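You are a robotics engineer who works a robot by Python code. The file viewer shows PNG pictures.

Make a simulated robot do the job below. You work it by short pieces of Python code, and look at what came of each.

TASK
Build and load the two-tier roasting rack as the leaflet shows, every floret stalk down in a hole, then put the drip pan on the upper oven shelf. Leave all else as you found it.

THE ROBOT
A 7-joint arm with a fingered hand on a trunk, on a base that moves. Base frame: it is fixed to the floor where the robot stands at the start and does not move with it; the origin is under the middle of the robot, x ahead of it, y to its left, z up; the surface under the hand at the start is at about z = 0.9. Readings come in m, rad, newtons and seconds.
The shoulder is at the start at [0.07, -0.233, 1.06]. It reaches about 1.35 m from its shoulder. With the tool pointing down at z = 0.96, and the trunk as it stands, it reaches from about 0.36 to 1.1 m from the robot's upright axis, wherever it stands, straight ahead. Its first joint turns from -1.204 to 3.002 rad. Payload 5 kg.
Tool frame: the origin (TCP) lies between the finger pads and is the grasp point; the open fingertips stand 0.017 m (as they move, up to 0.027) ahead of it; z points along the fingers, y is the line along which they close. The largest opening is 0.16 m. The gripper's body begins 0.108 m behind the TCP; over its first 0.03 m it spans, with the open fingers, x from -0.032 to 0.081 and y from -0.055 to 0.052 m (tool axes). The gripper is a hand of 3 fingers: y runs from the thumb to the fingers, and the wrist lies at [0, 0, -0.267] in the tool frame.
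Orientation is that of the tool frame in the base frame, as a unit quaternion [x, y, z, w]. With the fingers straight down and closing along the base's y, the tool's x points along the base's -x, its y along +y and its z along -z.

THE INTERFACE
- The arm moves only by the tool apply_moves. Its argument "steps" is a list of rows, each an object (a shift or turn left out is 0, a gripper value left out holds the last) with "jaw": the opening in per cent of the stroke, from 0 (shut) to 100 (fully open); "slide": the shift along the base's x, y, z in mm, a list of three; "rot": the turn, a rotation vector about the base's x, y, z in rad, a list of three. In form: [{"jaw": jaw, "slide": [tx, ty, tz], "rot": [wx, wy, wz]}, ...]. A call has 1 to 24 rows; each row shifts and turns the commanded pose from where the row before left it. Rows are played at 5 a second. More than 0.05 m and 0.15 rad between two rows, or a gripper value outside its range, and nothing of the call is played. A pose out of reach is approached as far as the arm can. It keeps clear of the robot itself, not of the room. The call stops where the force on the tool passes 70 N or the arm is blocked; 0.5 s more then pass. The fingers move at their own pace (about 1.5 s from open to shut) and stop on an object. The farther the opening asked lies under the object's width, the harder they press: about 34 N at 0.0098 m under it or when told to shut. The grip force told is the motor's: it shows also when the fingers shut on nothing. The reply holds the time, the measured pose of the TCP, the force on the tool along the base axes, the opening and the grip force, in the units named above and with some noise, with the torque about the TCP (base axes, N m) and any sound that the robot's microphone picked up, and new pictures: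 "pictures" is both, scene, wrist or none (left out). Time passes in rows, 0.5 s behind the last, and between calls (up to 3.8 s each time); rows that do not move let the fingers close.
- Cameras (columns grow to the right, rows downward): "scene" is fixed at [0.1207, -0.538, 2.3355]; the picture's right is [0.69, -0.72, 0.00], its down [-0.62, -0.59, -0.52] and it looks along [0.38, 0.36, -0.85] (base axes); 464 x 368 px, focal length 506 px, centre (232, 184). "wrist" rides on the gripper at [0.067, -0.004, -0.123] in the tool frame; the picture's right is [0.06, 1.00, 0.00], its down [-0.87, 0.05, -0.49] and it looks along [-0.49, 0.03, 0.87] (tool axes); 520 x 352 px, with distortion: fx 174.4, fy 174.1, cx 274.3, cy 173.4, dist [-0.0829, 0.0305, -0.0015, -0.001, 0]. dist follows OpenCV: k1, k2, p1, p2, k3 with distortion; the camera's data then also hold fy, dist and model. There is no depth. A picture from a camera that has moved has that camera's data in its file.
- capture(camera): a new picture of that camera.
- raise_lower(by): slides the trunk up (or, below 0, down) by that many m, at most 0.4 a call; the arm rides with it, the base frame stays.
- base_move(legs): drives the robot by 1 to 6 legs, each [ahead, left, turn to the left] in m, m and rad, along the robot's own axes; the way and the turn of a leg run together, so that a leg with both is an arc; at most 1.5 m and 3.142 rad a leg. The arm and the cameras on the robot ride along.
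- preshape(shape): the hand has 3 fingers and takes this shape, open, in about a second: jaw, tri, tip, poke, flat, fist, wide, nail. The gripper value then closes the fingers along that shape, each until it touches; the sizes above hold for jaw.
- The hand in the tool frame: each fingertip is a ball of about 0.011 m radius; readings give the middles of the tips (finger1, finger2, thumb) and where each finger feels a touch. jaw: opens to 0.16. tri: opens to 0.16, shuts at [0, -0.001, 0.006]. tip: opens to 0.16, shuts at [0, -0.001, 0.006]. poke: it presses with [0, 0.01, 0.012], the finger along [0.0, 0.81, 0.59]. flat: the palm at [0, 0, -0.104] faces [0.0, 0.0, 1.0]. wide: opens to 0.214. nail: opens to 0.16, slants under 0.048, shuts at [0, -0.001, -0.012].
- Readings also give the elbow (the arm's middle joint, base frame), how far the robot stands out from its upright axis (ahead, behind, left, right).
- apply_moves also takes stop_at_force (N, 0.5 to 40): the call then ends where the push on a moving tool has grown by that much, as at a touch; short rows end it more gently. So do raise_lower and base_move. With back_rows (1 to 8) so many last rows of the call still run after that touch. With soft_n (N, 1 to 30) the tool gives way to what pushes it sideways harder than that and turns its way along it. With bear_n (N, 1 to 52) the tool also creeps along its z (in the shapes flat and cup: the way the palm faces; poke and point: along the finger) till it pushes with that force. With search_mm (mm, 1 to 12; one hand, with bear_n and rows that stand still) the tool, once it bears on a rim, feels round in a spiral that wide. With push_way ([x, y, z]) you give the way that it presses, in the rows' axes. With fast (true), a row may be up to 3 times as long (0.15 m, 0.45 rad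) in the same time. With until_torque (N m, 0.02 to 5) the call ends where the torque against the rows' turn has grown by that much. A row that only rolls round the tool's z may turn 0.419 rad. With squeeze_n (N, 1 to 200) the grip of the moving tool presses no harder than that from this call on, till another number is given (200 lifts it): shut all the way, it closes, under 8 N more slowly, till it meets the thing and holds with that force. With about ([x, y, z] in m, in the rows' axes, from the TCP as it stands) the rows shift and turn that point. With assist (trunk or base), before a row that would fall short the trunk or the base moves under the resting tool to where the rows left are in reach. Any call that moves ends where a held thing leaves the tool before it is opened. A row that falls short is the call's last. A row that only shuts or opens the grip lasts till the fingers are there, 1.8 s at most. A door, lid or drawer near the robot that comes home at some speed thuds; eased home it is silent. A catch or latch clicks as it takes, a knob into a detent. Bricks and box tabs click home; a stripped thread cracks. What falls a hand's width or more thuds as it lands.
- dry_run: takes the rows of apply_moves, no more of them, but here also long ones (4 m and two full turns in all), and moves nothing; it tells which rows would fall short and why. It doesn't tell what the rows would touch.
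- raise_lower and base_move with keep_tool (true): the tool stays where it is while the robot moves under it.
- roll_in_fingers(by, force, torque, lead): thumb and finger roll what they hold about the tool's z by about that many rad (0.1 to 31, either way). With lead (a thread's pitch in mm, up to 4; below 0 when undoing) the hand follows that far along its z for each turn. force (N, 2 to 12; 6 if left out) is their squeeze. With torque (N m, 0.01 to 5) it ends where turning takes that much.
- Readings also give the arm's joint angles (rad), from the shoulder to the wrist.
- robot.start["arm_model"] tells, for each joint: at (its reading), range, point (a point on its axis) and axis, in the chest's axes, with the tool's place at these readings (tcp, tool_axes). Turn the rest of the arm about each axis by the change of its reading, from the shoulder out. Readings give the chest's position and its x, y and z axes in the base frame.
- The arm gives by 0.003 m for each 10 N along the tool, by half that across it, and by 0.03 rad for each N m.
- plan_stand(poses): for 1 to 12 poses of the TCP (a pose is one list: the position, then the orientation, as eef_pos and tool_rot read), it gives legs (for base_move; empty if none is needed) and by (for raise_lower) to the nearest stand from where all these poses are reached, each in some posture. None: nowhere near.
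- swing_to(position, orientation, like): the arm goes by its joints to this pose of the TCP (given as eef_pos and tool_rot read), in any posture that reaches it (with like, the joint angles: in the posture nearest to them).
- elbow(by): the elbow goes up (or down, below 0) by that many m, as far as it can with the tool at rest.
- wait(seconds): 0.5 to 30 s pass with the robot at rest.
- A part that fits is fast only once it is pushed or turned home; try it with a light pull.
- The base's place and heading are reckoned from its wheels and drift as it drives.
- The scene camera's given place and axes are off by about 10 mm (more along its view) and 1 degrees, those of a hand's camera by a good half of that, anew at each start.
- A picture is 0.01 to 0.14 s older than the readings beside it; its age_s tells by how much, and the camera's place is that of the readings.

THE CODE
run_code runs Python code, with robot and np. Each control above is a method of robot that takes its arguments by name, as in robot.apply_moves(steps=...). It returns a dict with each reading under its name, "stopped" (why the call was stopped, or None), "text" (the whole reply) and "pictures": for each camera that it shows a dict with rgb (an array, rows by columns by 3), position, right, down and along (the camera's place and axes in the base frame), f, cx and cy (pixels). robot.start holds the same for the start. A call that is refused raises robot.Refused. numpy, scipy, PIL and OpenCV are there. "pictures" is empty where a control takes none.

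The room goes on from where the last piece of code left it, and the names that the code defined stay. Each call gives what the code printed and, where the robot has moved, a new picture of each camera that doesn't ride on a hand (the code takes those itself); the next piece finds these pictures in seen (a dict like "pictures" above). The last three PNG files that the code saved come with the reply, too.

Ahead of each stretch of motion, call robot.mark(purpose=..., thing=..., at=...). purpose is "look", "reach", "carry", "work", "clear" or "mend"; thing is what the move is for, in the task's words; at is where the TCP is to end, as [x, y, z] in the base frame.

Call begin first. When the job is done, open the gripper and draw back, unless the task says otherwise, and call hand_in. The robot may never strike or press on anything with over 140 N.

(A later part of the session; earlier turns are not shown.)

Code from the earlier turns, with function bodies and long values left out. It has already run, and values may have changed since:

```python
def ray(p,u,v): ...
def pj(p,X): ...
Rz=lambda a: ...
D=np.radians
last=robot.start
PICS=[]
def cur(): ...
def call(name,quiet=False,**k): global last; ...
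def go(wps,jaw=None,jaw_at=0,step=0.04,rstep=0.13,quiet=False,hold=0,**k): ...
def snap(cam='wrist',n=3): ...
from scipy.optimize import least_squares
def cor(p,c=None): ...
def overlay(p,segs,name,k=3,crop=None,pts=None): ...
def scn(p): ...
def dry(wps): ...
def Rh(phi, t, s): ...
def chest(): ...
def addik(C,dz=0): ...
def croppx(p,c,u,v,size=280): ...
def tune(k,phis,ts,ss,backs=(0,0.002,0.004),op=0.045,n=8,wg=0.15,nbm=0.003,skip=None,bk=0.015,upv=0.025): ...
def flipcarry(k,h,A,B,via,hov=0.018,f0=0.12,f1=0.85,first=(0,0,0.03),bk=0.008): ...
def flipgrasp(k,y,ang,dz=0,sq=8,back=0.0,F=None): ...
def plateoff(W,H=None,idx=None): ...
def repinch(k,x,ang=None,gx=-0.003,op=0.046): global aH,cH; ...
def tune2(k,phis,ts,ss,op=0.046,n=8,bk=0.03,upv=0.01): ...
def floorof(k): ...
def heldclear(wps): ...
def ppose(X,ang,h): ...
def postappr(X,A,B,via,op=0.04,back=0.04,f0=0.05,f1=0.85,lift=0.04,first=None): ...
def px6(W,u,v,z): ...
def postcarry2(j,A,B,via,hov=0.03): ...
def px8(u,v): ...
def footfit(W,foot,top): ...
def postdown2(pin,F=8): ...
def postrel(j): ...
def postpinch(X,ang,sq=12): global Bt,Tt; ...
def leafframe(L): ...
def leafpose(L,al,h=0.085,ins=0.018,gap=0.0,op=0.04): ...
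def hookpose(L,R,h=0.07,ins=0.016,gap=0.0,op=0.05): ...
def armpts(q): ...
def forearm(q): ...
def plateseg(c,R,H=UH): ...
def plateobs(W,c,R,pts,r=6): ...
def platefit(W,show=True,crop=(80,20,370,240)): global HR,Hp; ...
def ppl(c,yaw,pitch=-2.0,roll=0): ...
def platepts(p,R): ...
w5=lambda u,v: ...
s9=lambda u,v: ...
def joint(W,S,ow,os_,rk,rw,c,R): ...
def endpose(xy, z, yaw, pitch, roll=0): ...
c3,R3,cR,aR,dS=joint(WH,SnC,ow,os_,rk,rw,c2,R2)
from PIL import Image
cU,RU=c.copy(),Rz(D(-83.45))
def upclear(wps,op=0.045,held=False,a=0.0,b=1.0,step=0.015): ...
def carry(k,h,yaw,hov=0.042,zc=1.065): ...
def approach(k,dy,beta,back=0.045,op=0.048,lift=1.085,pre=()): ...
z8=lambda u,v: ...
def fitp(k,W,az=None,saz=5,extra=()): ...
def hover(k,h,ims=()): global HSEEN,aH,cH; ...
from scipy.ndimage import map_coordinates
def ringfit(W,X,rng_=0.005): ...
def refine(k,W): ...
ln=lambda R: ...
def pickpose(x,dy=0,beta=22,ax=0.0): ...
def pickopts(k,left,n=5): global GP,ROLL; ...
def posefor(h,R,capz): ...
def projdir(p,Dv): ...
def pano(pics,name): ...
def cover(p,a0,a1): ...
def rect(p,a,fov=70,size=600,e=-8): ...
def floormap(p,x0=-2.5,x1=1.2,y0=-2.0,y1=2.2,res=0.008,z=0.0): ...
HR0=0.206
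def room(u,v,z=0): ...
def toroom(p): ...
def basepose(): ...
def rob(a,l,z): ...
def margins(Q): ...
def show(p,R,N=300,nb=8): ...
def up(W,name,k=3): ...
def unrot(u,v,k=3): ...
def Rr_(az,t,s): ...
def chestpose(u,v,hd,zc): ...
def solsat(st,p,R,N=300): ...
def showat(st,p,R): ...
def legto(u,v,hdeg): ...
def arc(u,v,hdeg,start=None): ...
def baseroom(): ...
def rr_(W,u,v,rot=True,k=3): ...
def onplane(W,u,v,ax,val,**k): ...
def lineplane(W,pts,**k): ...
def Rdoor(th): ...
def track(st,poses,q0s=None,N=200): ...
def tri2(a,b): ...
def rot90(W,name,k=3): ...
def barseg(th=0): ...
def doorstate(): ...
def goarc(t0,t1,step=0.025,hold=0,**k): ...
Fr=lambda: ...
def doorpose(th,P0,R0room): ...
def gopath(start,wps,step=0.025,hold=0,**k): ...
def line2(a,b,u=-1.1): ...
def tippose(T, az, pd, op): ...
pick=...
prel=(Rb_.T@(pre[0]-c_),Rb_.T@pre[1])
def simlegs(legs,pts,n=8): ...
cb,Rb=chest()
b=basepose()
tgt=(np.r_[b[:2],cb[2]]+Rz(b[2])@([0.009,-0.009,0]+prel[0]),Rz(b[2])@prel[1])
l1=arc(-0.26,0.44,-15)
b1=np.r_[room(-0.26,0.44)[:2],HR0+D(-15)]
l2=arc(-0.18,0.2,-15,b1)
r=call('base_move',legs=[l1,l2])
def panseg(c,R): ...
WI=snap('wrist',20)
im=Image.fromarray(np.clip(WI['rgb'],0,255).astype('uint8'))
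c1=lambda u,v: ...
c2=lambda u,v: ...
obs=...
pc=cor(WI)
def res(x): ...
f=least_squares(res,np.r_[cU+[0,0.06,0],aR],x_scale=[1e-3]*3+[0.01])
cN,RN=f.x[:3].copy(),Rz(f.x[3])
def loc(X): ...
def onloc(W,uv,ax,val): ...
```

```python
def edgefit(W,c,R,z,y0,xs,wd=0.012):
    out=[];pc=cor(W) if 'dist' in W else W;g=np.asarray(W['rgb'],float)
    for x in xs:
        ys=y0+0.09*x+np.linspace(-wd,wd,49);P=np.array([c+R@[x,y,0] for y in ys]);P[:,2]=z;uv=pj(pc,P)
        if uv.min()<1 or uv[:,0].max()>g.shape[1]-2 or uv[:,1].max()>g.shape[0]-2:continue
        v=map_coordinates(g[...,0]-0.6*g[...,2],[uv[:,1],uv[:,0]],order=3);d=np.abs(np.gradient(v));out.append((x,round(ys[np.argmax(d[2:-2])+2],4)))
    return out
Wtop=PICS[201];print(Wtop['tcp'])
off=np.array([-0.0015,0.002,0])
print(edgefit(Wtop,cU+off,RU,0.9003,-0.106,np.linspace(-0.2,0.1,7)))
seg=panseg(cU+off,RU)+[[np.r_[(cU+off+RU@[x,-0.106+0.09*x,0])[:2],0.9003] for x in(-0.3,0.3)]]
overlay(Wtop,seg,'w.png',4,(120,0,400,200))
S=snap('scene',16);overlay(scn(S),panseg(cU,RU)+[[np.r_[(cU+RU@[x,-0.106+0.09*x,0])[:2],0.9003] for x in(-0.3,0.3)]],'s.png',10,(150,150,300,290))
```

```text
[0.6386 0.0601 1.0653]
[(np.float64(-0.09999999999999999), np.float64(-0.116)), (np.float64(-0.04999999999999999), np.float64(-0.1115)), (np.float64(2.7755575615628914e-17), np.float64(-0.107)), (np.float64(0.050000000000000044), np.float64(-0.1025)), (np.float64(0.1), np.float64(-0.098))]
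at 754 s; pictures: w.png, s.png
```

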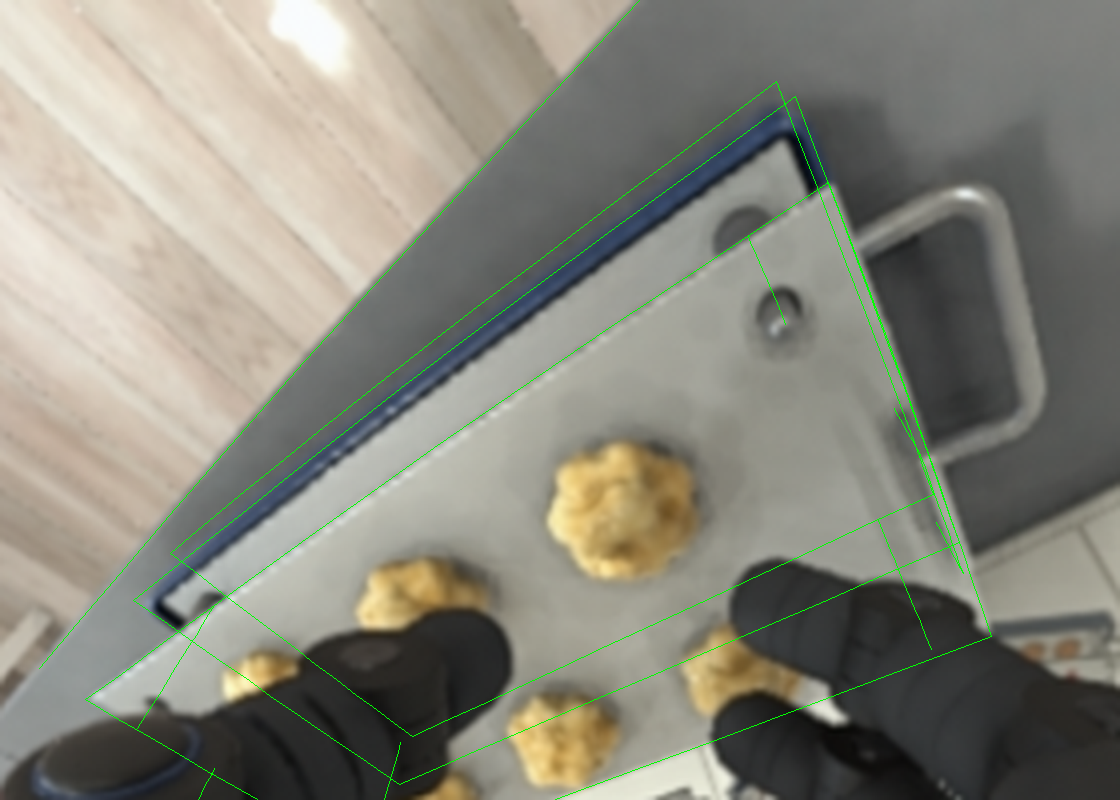

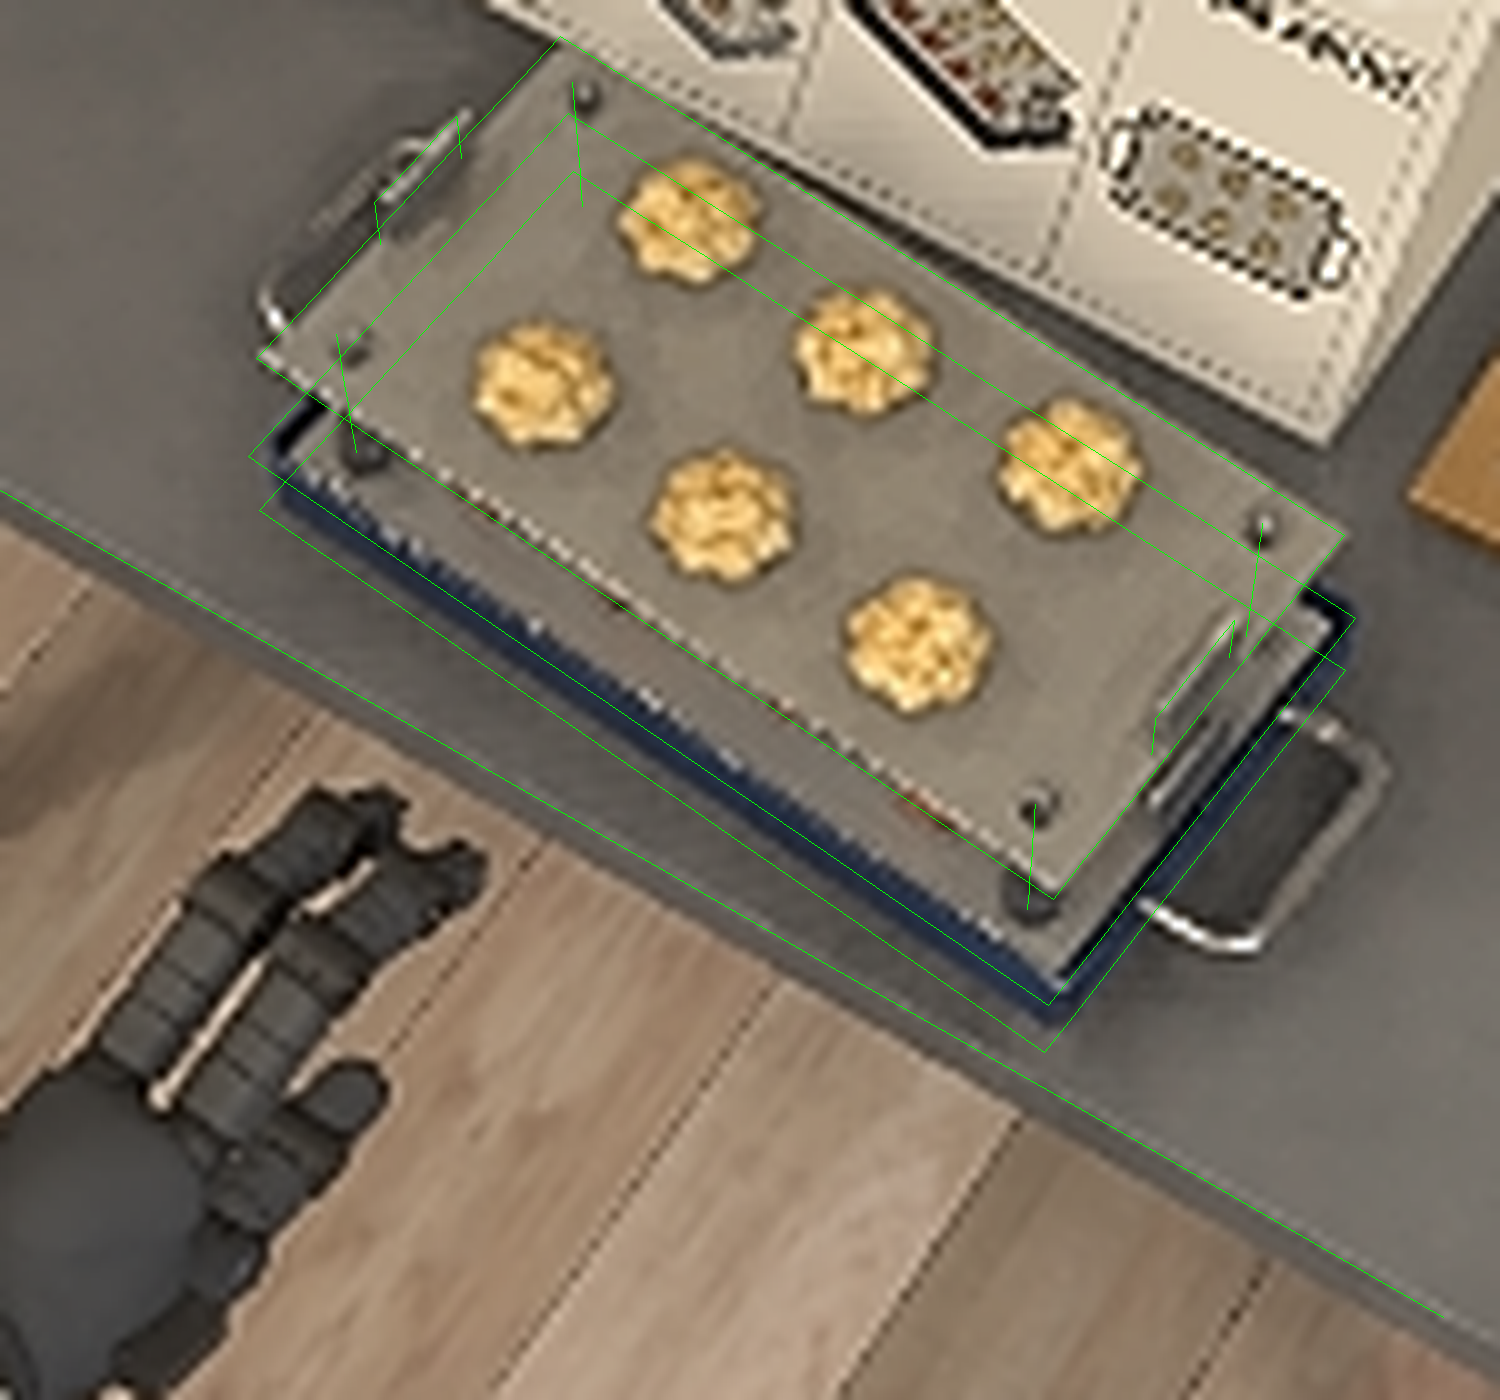

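```python
def tipl(y,z,pd,op,x=0.0,c=None,R=None):
    c=cN if c is None else c;R=RN if R is None else R
    Rt=R@Rh(90,90-pd,90);return c+R@[x,y,z-0.093]-Rt@[0,op/2+0.0105,0.006],Rt
def tipsloc():
    p,R=cur();return np.round([loc(p+R@t) for t in last['fingertips']],4)
print(tipsloc())
wps=[tipl(-0.125,0.066,28,0.09),tipl(-0.095,0.058,28,0.09)]
print(dry(wps+[tipl(-0.0675,0.042,28,0.09),tipl(-0.134,0.042,28,0.09),tipl(-0.134,0.047,-15,0.04)])[:200])
robot.mark(purpose='reach',thing='drip pan',at=[float(v) for v in tipl(-0.0675,0.042,28,0.09)[0]])
r=go(wps,step=0.025);print(tipsloc())
WJ=snap('wrist',12);overlay(WJ,panseg(cN,RN),'w.png',4,(200,0,460,300))
S=snap('scene',8);overlay(S,[],'s.png',8,(150,150,300,290))
```

```text
[[-0.0278 -0.1794  0.0872]
 [ 0.0025 -0.1789  0.0872]
 [-0.0124 -0.2189 -0.0173]]
every row is in reach
t 755.1 pos [0.5921, 0.0172, 0.9098] F [-0.1, -0.4, -0.4] M [-0.04, -0.04, 0.0] open 0.0896 grip 0.0 q [ 0.06  0.41 -0.39  2.11  0.   -0.97  0.45] stopped None
  > joints allow a turn about the tool's z of: [1.571, -4.712]
[[-0.0125 -0.0935  0.0573]
 [ 0.0178 -0.093   0.0572]
 [ 0.0031 -0.1472 -0.0406]]
at 755 s; pictures: scene, w.png, s.png
```

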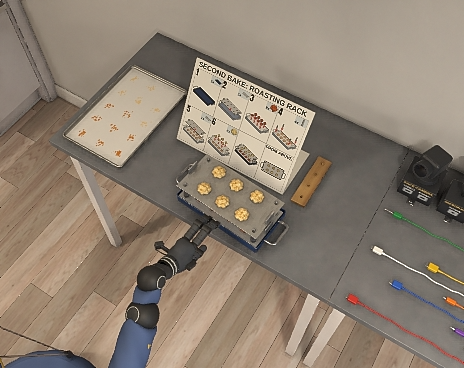

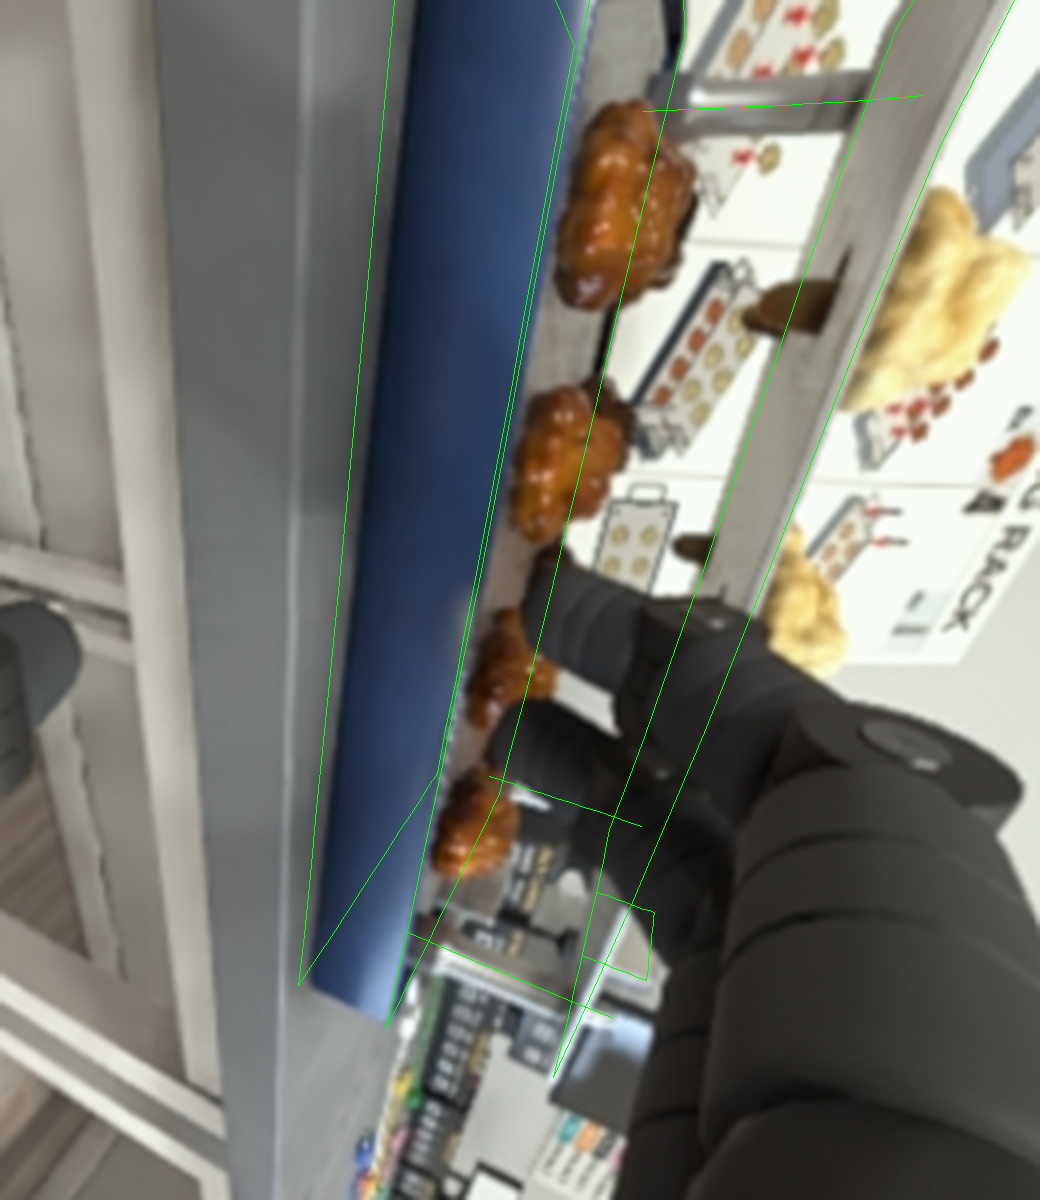

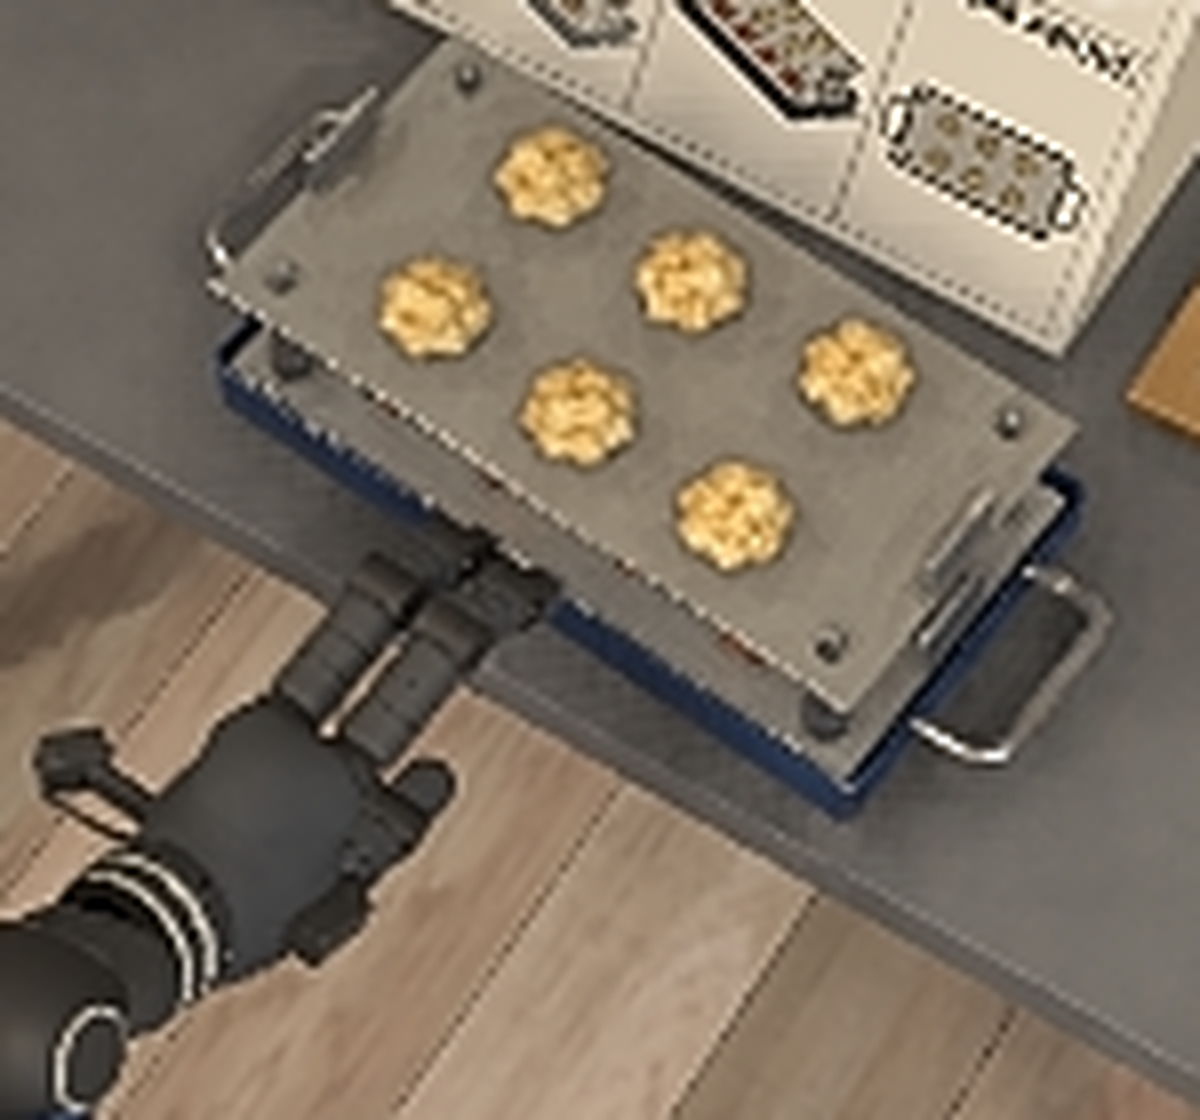

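```python
r=go([tipl(-0.068,0.054,28,0.09)],step=0.015,quiet=True);print(tipsloc(),r['wrist_force'])
r=go([tipl(-0.068,0.038,28,0.09)],step=0.0025,stop_at_force=2.5);print(tipsloc())
p,R=cur()
if 'touch' in r:print([np.round(loc(p+R@np.array(t)),4) for t in r['touch'] if t is not None])
WJ=snap('wrist',8);overlay(WJ,[],'w.png',6,(240,70,420,250))
```

```text
[[-0.0156 -0.0693  0.0541]
 [ 0.0147 -0.0686  0.0537]
 [-0.0006 -0.1223 -0.0443]] [1.0, -0.5, 0.2]
t 758.5 pos [0.6165, 0.0258, 0.892] F [-0.2, 0.3, 2.3] M [0.02, -0.07, 0.0] open 0.0901 grip 0.0 q [ 0.09  0.39 -0.42  2.04  0.03 -0.92  0.43] stopped stopped in row 8: the force on the tool changed by as much as was asked; the commanded pose now lies on the row's line, as far along as the tool got
  > touch: [[0.0149, 0.0479, 0.0098], [-0.015, 0.0484, 0.0118], -]
  > joints allow a turn about the tool's z of: [1.571, -4.887]
  > stopped in row 8: the force on the tool changed by as much as was asked; the commanded pose now lies on the row's line, as far along as the tool got
[[-0.0166 -0.0683  0.0403]
 [ 0.0139 -0.0678  0.0402]
 [-0.001  -0.1214 -0.0586]]
[array([-0.0163, -0.0682,  0.0315]), array([ 0.0136, -0.0662,  0.0311])]
at 759 s; pictures: scene, w.png
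```

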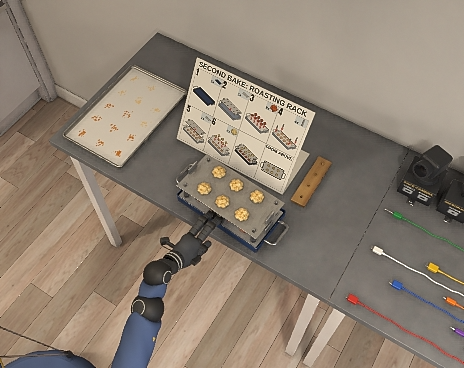

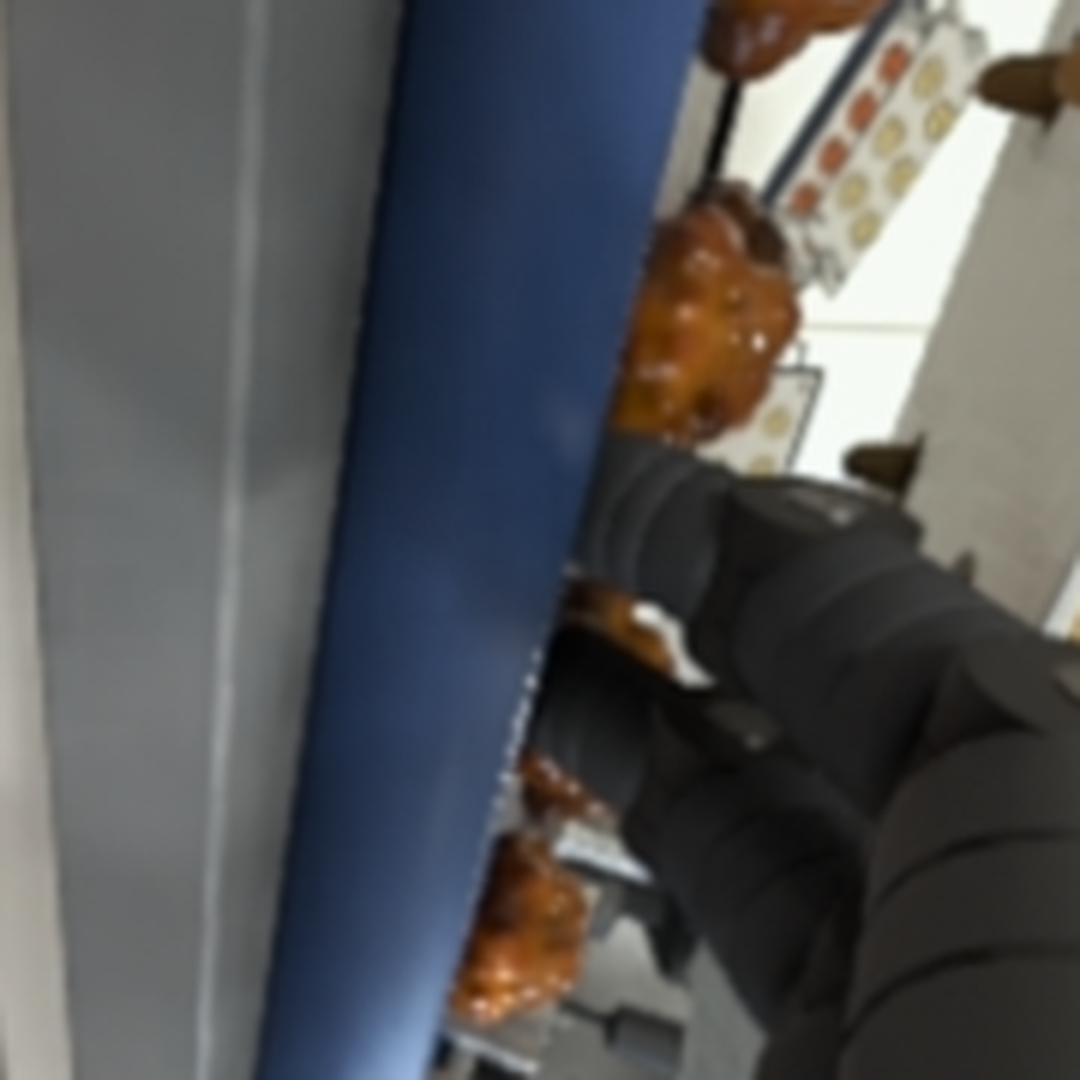

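```python
ey=RN@[0,1,0]
robot.mark(purpose='work',thing='drip pan',at=[float(v) for v in cur()[0]-ey*0.068])
rows=[{'slide':[float(v) for v in -ey*d+[0,0,z]]} for d,z in((2,0.3),(3,0),(5,0),(5,0),(5,0),(5,0),(5,0),(3,0),(2,0))]+[{'slide':[0,0,0]}]*2
r=call('apply_moves',steps=rows);print(tipsloc(),RN.T@r['mean force'])
def touchloc():
    p,R=cur();return [np.round(loc(p+R@np.array(t)),4) if t is not None else None for t in last.get('touch',[])]
print(touchloc())
WJ=snap('wrist',8);overlay(WJ,panseg(cN-ey*0.032,RN),'w.png',4,(200,0,460,300))
S=snap('scene',8);overlay(scn(S),[],'s.png',8,(150,150,300,290))
```

```text
t 760.9 pos [0.585, 0.019, 0.8943] F [10.6, 1.8, 6.7] M [-0.01, 0.21, -0.07] open 0.0915 grip 0.0 q [ 0.04  0.41 -0.41  2.1   0.05 -0.94  0.42] stopped None
  > mean force: [9.52, 1.62, 5.25]
  > touch: [[0.0148, 0.0487, 0.0061], [-0.015, 0.0479, 0.0057], -]
  > joints allow a turn about the tool's z of: [1.745, -4.538]
[[-0.0149 -0.0982  0.0422]
 [ 0.0149 -0.0996  0.0433]
 [ 0.0001 -0.1539 -0.0561]] [0.0699 9.6566 5.25  ]
[array([-0.015 , -0.1031,  0.0361]), array([ 0.0148, -0.1038,  0.0356]), None]
at 761 s; pictures: scene, w.png, s.png
```

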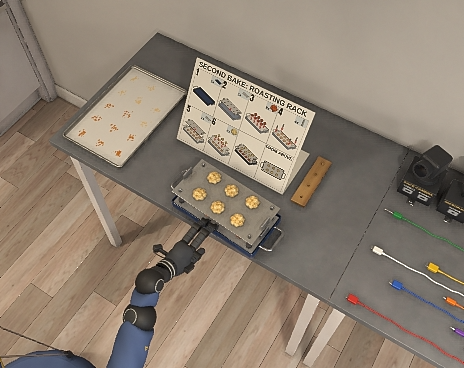

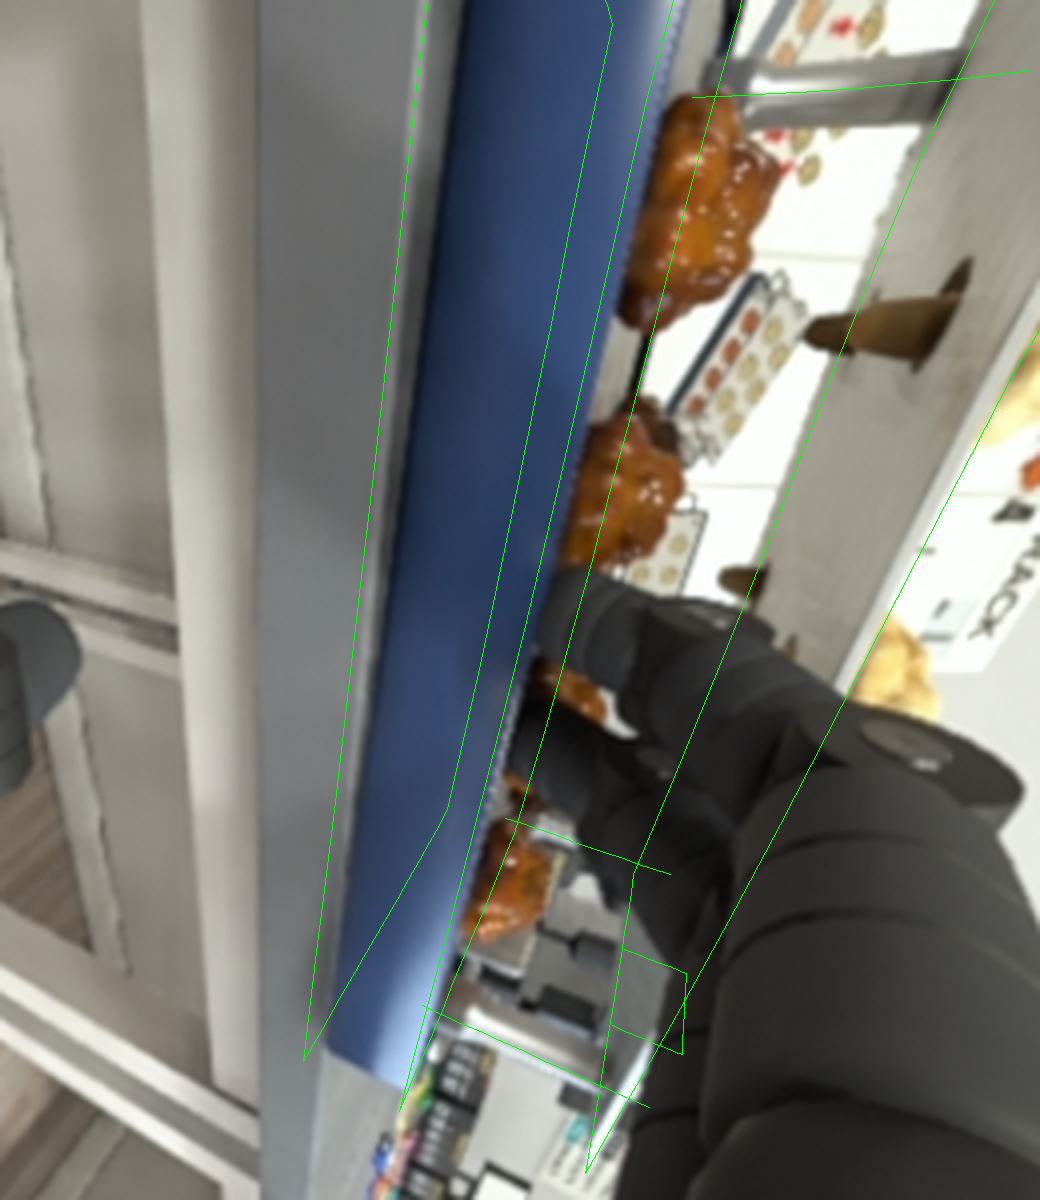

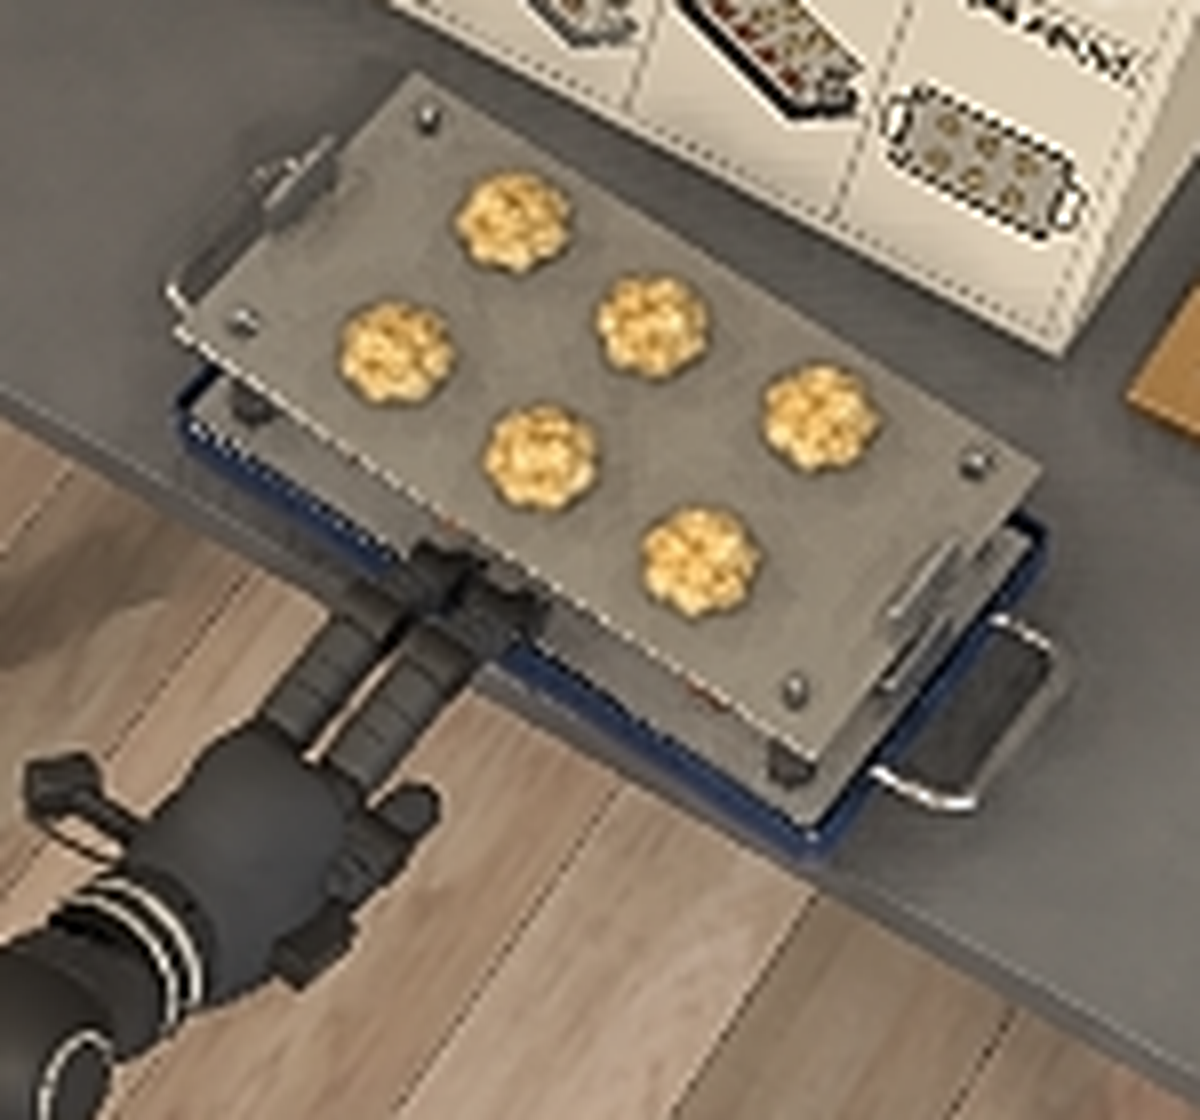

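```python
rows=[{'slide':[float(v) for v in -ey*d]} for d in(2,4,5,5,5,4,2)]+[{'slide':[0,0,0]}]*2
r=call('apply_moves',steps=rows);print(tipsloc(),RN.T@r['mean force']);tl=touchloc();print(tl)
WK=snap('wrist',10)
dpan=np.mean([t[1] for t in tl[:2]])+0.078;print('pan moved',dpan)
overlay(WK,panseg(cN+ey*dpan,RN)+[[cN+RN@[x,-0.107+0.09*x,-0.091] for x in(-0.15,0.3)]],'w.png',4,(200,0,460,300))
S=snap('scene',8);overlay(scn(S),panseg(cU+RU@[0,dpan,0],RU),'s.png',8,(150,150,300,290))
```

```text
t 762.8 pos [0.5561, 0.0145, 0.8919] F [-0.4, 1.0, -0.4] M [-0.06, -0.02, 0.0] open 0.0891 grip 0.1 q [-0.01  0.43 -0.41  2.14  0.09 -0.94  0.39] stopped None
  > mean force: [-0.05, 0.18, 0.05]
  > joints allow a turn about the tool's z of: [1.92, -4.014]
[[-0.0161 -0.1301  0.0396]
 [ 0.0142 -0.1294  0.0396]
 [-0.0005 -0.1831 -0.0585]] [-0.186  -0.0177  0.05  ]
[]
numpy/_core/fromnumeric.py:3860: RuntimeWarning: Mean of empty slice.
  return _methods._mean(a, axis=axis, dtype=dtype,
numpy/_core/_methods.py:144: RuntimeWarning: invalid value encountered in scalar divide
  ret = ret.dtype.type(ret / rcount)
pan moved nan
at 763 s; pictures: scene, w.png, s.png
```

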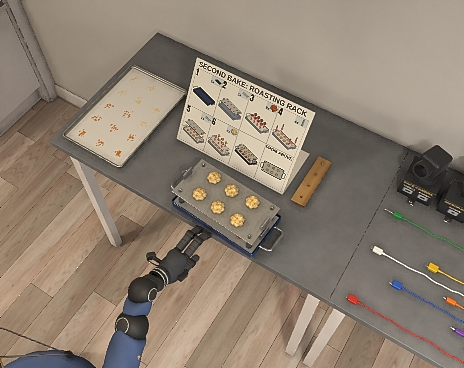

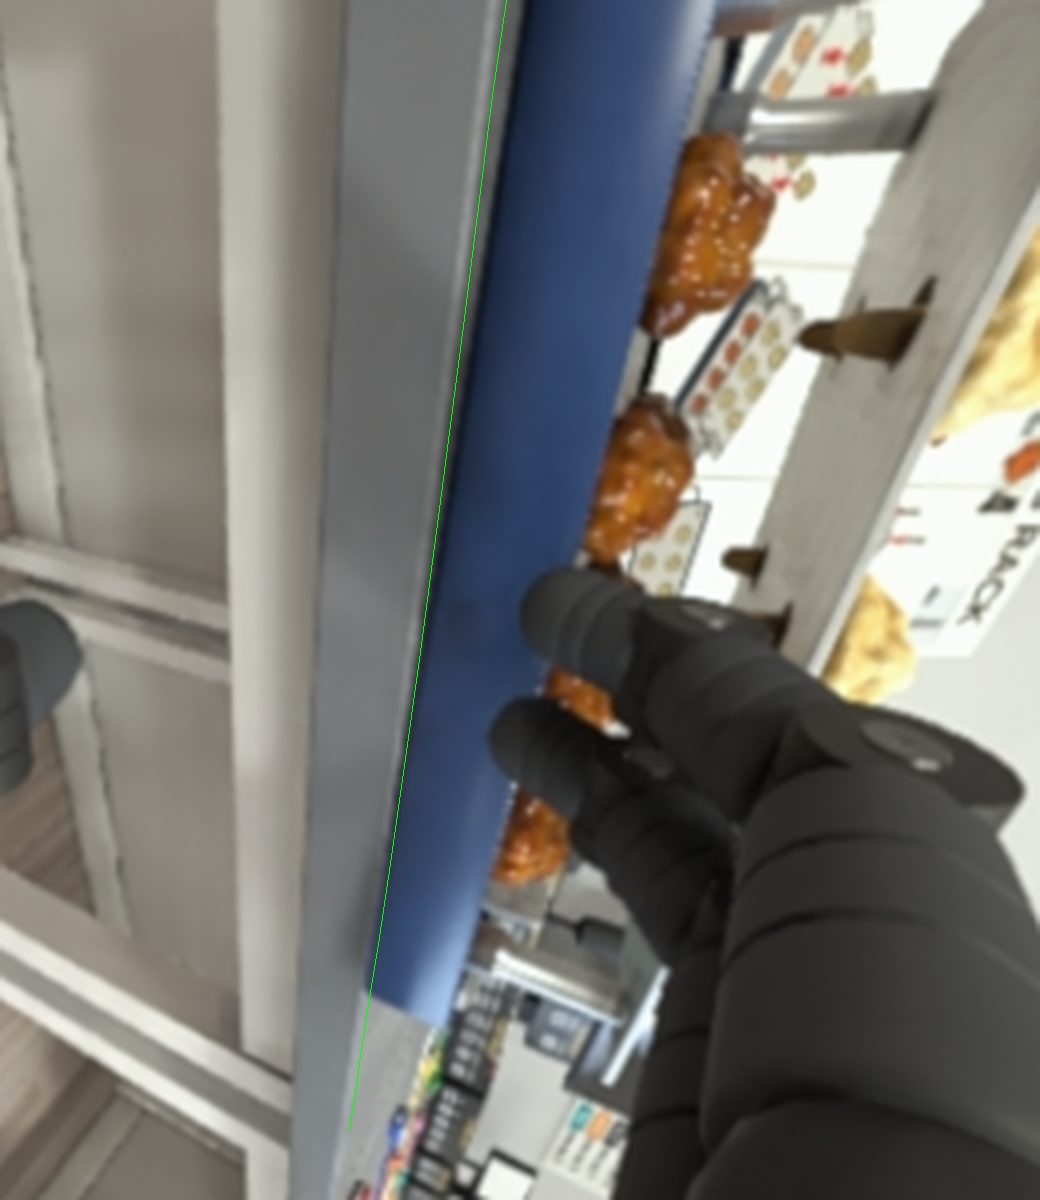

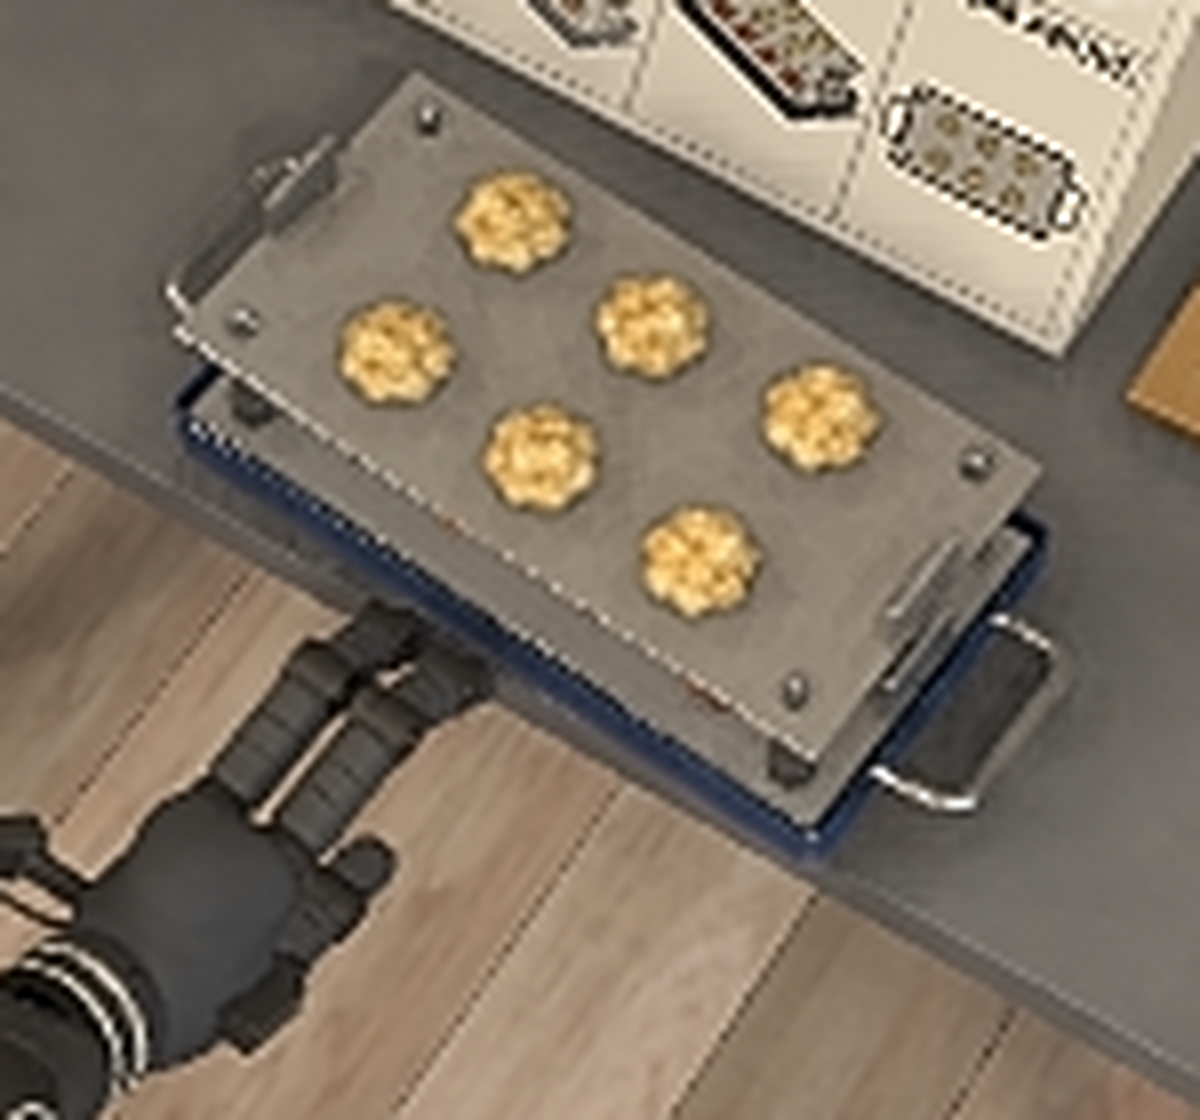

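```python
robot.mark(purpose='mend',thing='drip pan',at=[float(v) for v in tipl(-0.0945,0.040,28,0.09)[0]])
r=go([tipl(-0.122,0.053,28,0.09),tipl(-0.0945,0.053,28,0.09),tipl(-0.0945,0.0455,28,0.09)],step=0.012,quiet=True);print(tipsloc(),r['wrist_force'])
r=go([tipl(-0.0945,0.036,28,0.09)],step=0.002,stop_at_force=3.5,quiet=True);print(tipsloc(),r['wrist_force'],touchloc(),r['stopped'])
assert r['stopped'] and tipsloc()[0,2]<0.0425
robot.mark(purpose='work',thing='drip pan',at=[float(v) for v in cur()[0]-ey*0.031])
rows=[{'slide':[float(v) for v in -ey*d+[0,0,z]]} for d,z in((1,-1.3),(3,-0.7),(5,0),(7,0),(7,0),(6,0),(3,0))]
r=call('apply_moves',steps=rows);print(tipsloc(),RN.T@r['wrist_force']);print(touchloc())
WK=snap('wrist',10)
overlay(WK,panseg(cN-ey*0.052,RN)+[[cN+RN@[x,-0.107+0.09*x,-0.091] for x in(-0.15,0.3)]],'w.png',4,(200,0,460,300))
S=snap('scene',8);overlay(scn(S),panseg(cU+RU@[0,-0.052,0],RU),'s.png',8,(150,150,300,290))
```

```text
[[-0.0136 -0.0979  0.0458]
 [ 0.0167 -0.0973  0.0456]
 [ 0.0011 -0.1503 -0.0528]] [0.8, -0.1, 0.4]
t 766.4 pos [0.5896, 0.0199, 0.8919] F [0.5, 0.7, 3.2] M [0.05, -0.1, 0.0] open 0.0915 grip 0.0 q [ 0.04  0.4  -0.41  2.08  0.05 -0.93  0.42] stopped stopped in row 7: the force on the tool changed by as much as was asked; the commanded pose now lies on the row's line, as far along as the tool got
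  > touch: [[0.0143, 0.0487, 0.011], [-0.0152, 0.0476, 0.011], -]
  > joints allow a turn about the tool's z of: [1.571, -4.712]
  > stopped in row 7: the force on the tool changed by as much as was asked; the commanded pose now lies on the row's line, as far along as the tool got
[[-0.0157 -0.0941  0.0395]
 [ 0.0153 -0.0944  0.0402]
 [-0.0002 -0.1491 -0.0586]] [0.5, 0.7, 3.2] [array([-0.0144, -0.0942,  0.0315]), array([ 0.0151, -0.0947,  0.0305]), None] stopped in row 7: the force on the tool changed by as much as was asked; the commanded pose now lies on the row's line, as far along as the tool got
t 768.2 pos [0.5637, 0.0156, 0.8894] F [13.4, 2.6, 7.1] M [-0.04, 0.31, -0.02] open 0.0924 grip 0.1 q [-0.    0.42 -0.41  2.13  0.08 -0.94  0.39] stopped None
  > touch: [[0.0146, 0.0503, 0.0022], [-0.0153, 0.0497, 0.0033], -]
  > joints allow a turn about the tool's z of: [1.92, -4.014]
[[-0.0152 -0.12    0.0374]
 [ 0.0149 -0.1205  0.0387]
 [-0.0001 -0.1758 -0.0609]] [-0.2164 13.6482  7.1   ]
[array([-0.0153, -0.127 ,  0.0342]), array([ 0.0146, -0.1263,  0.0333]), None]
at 768 s; pictures: scene, w.png, s.png
```

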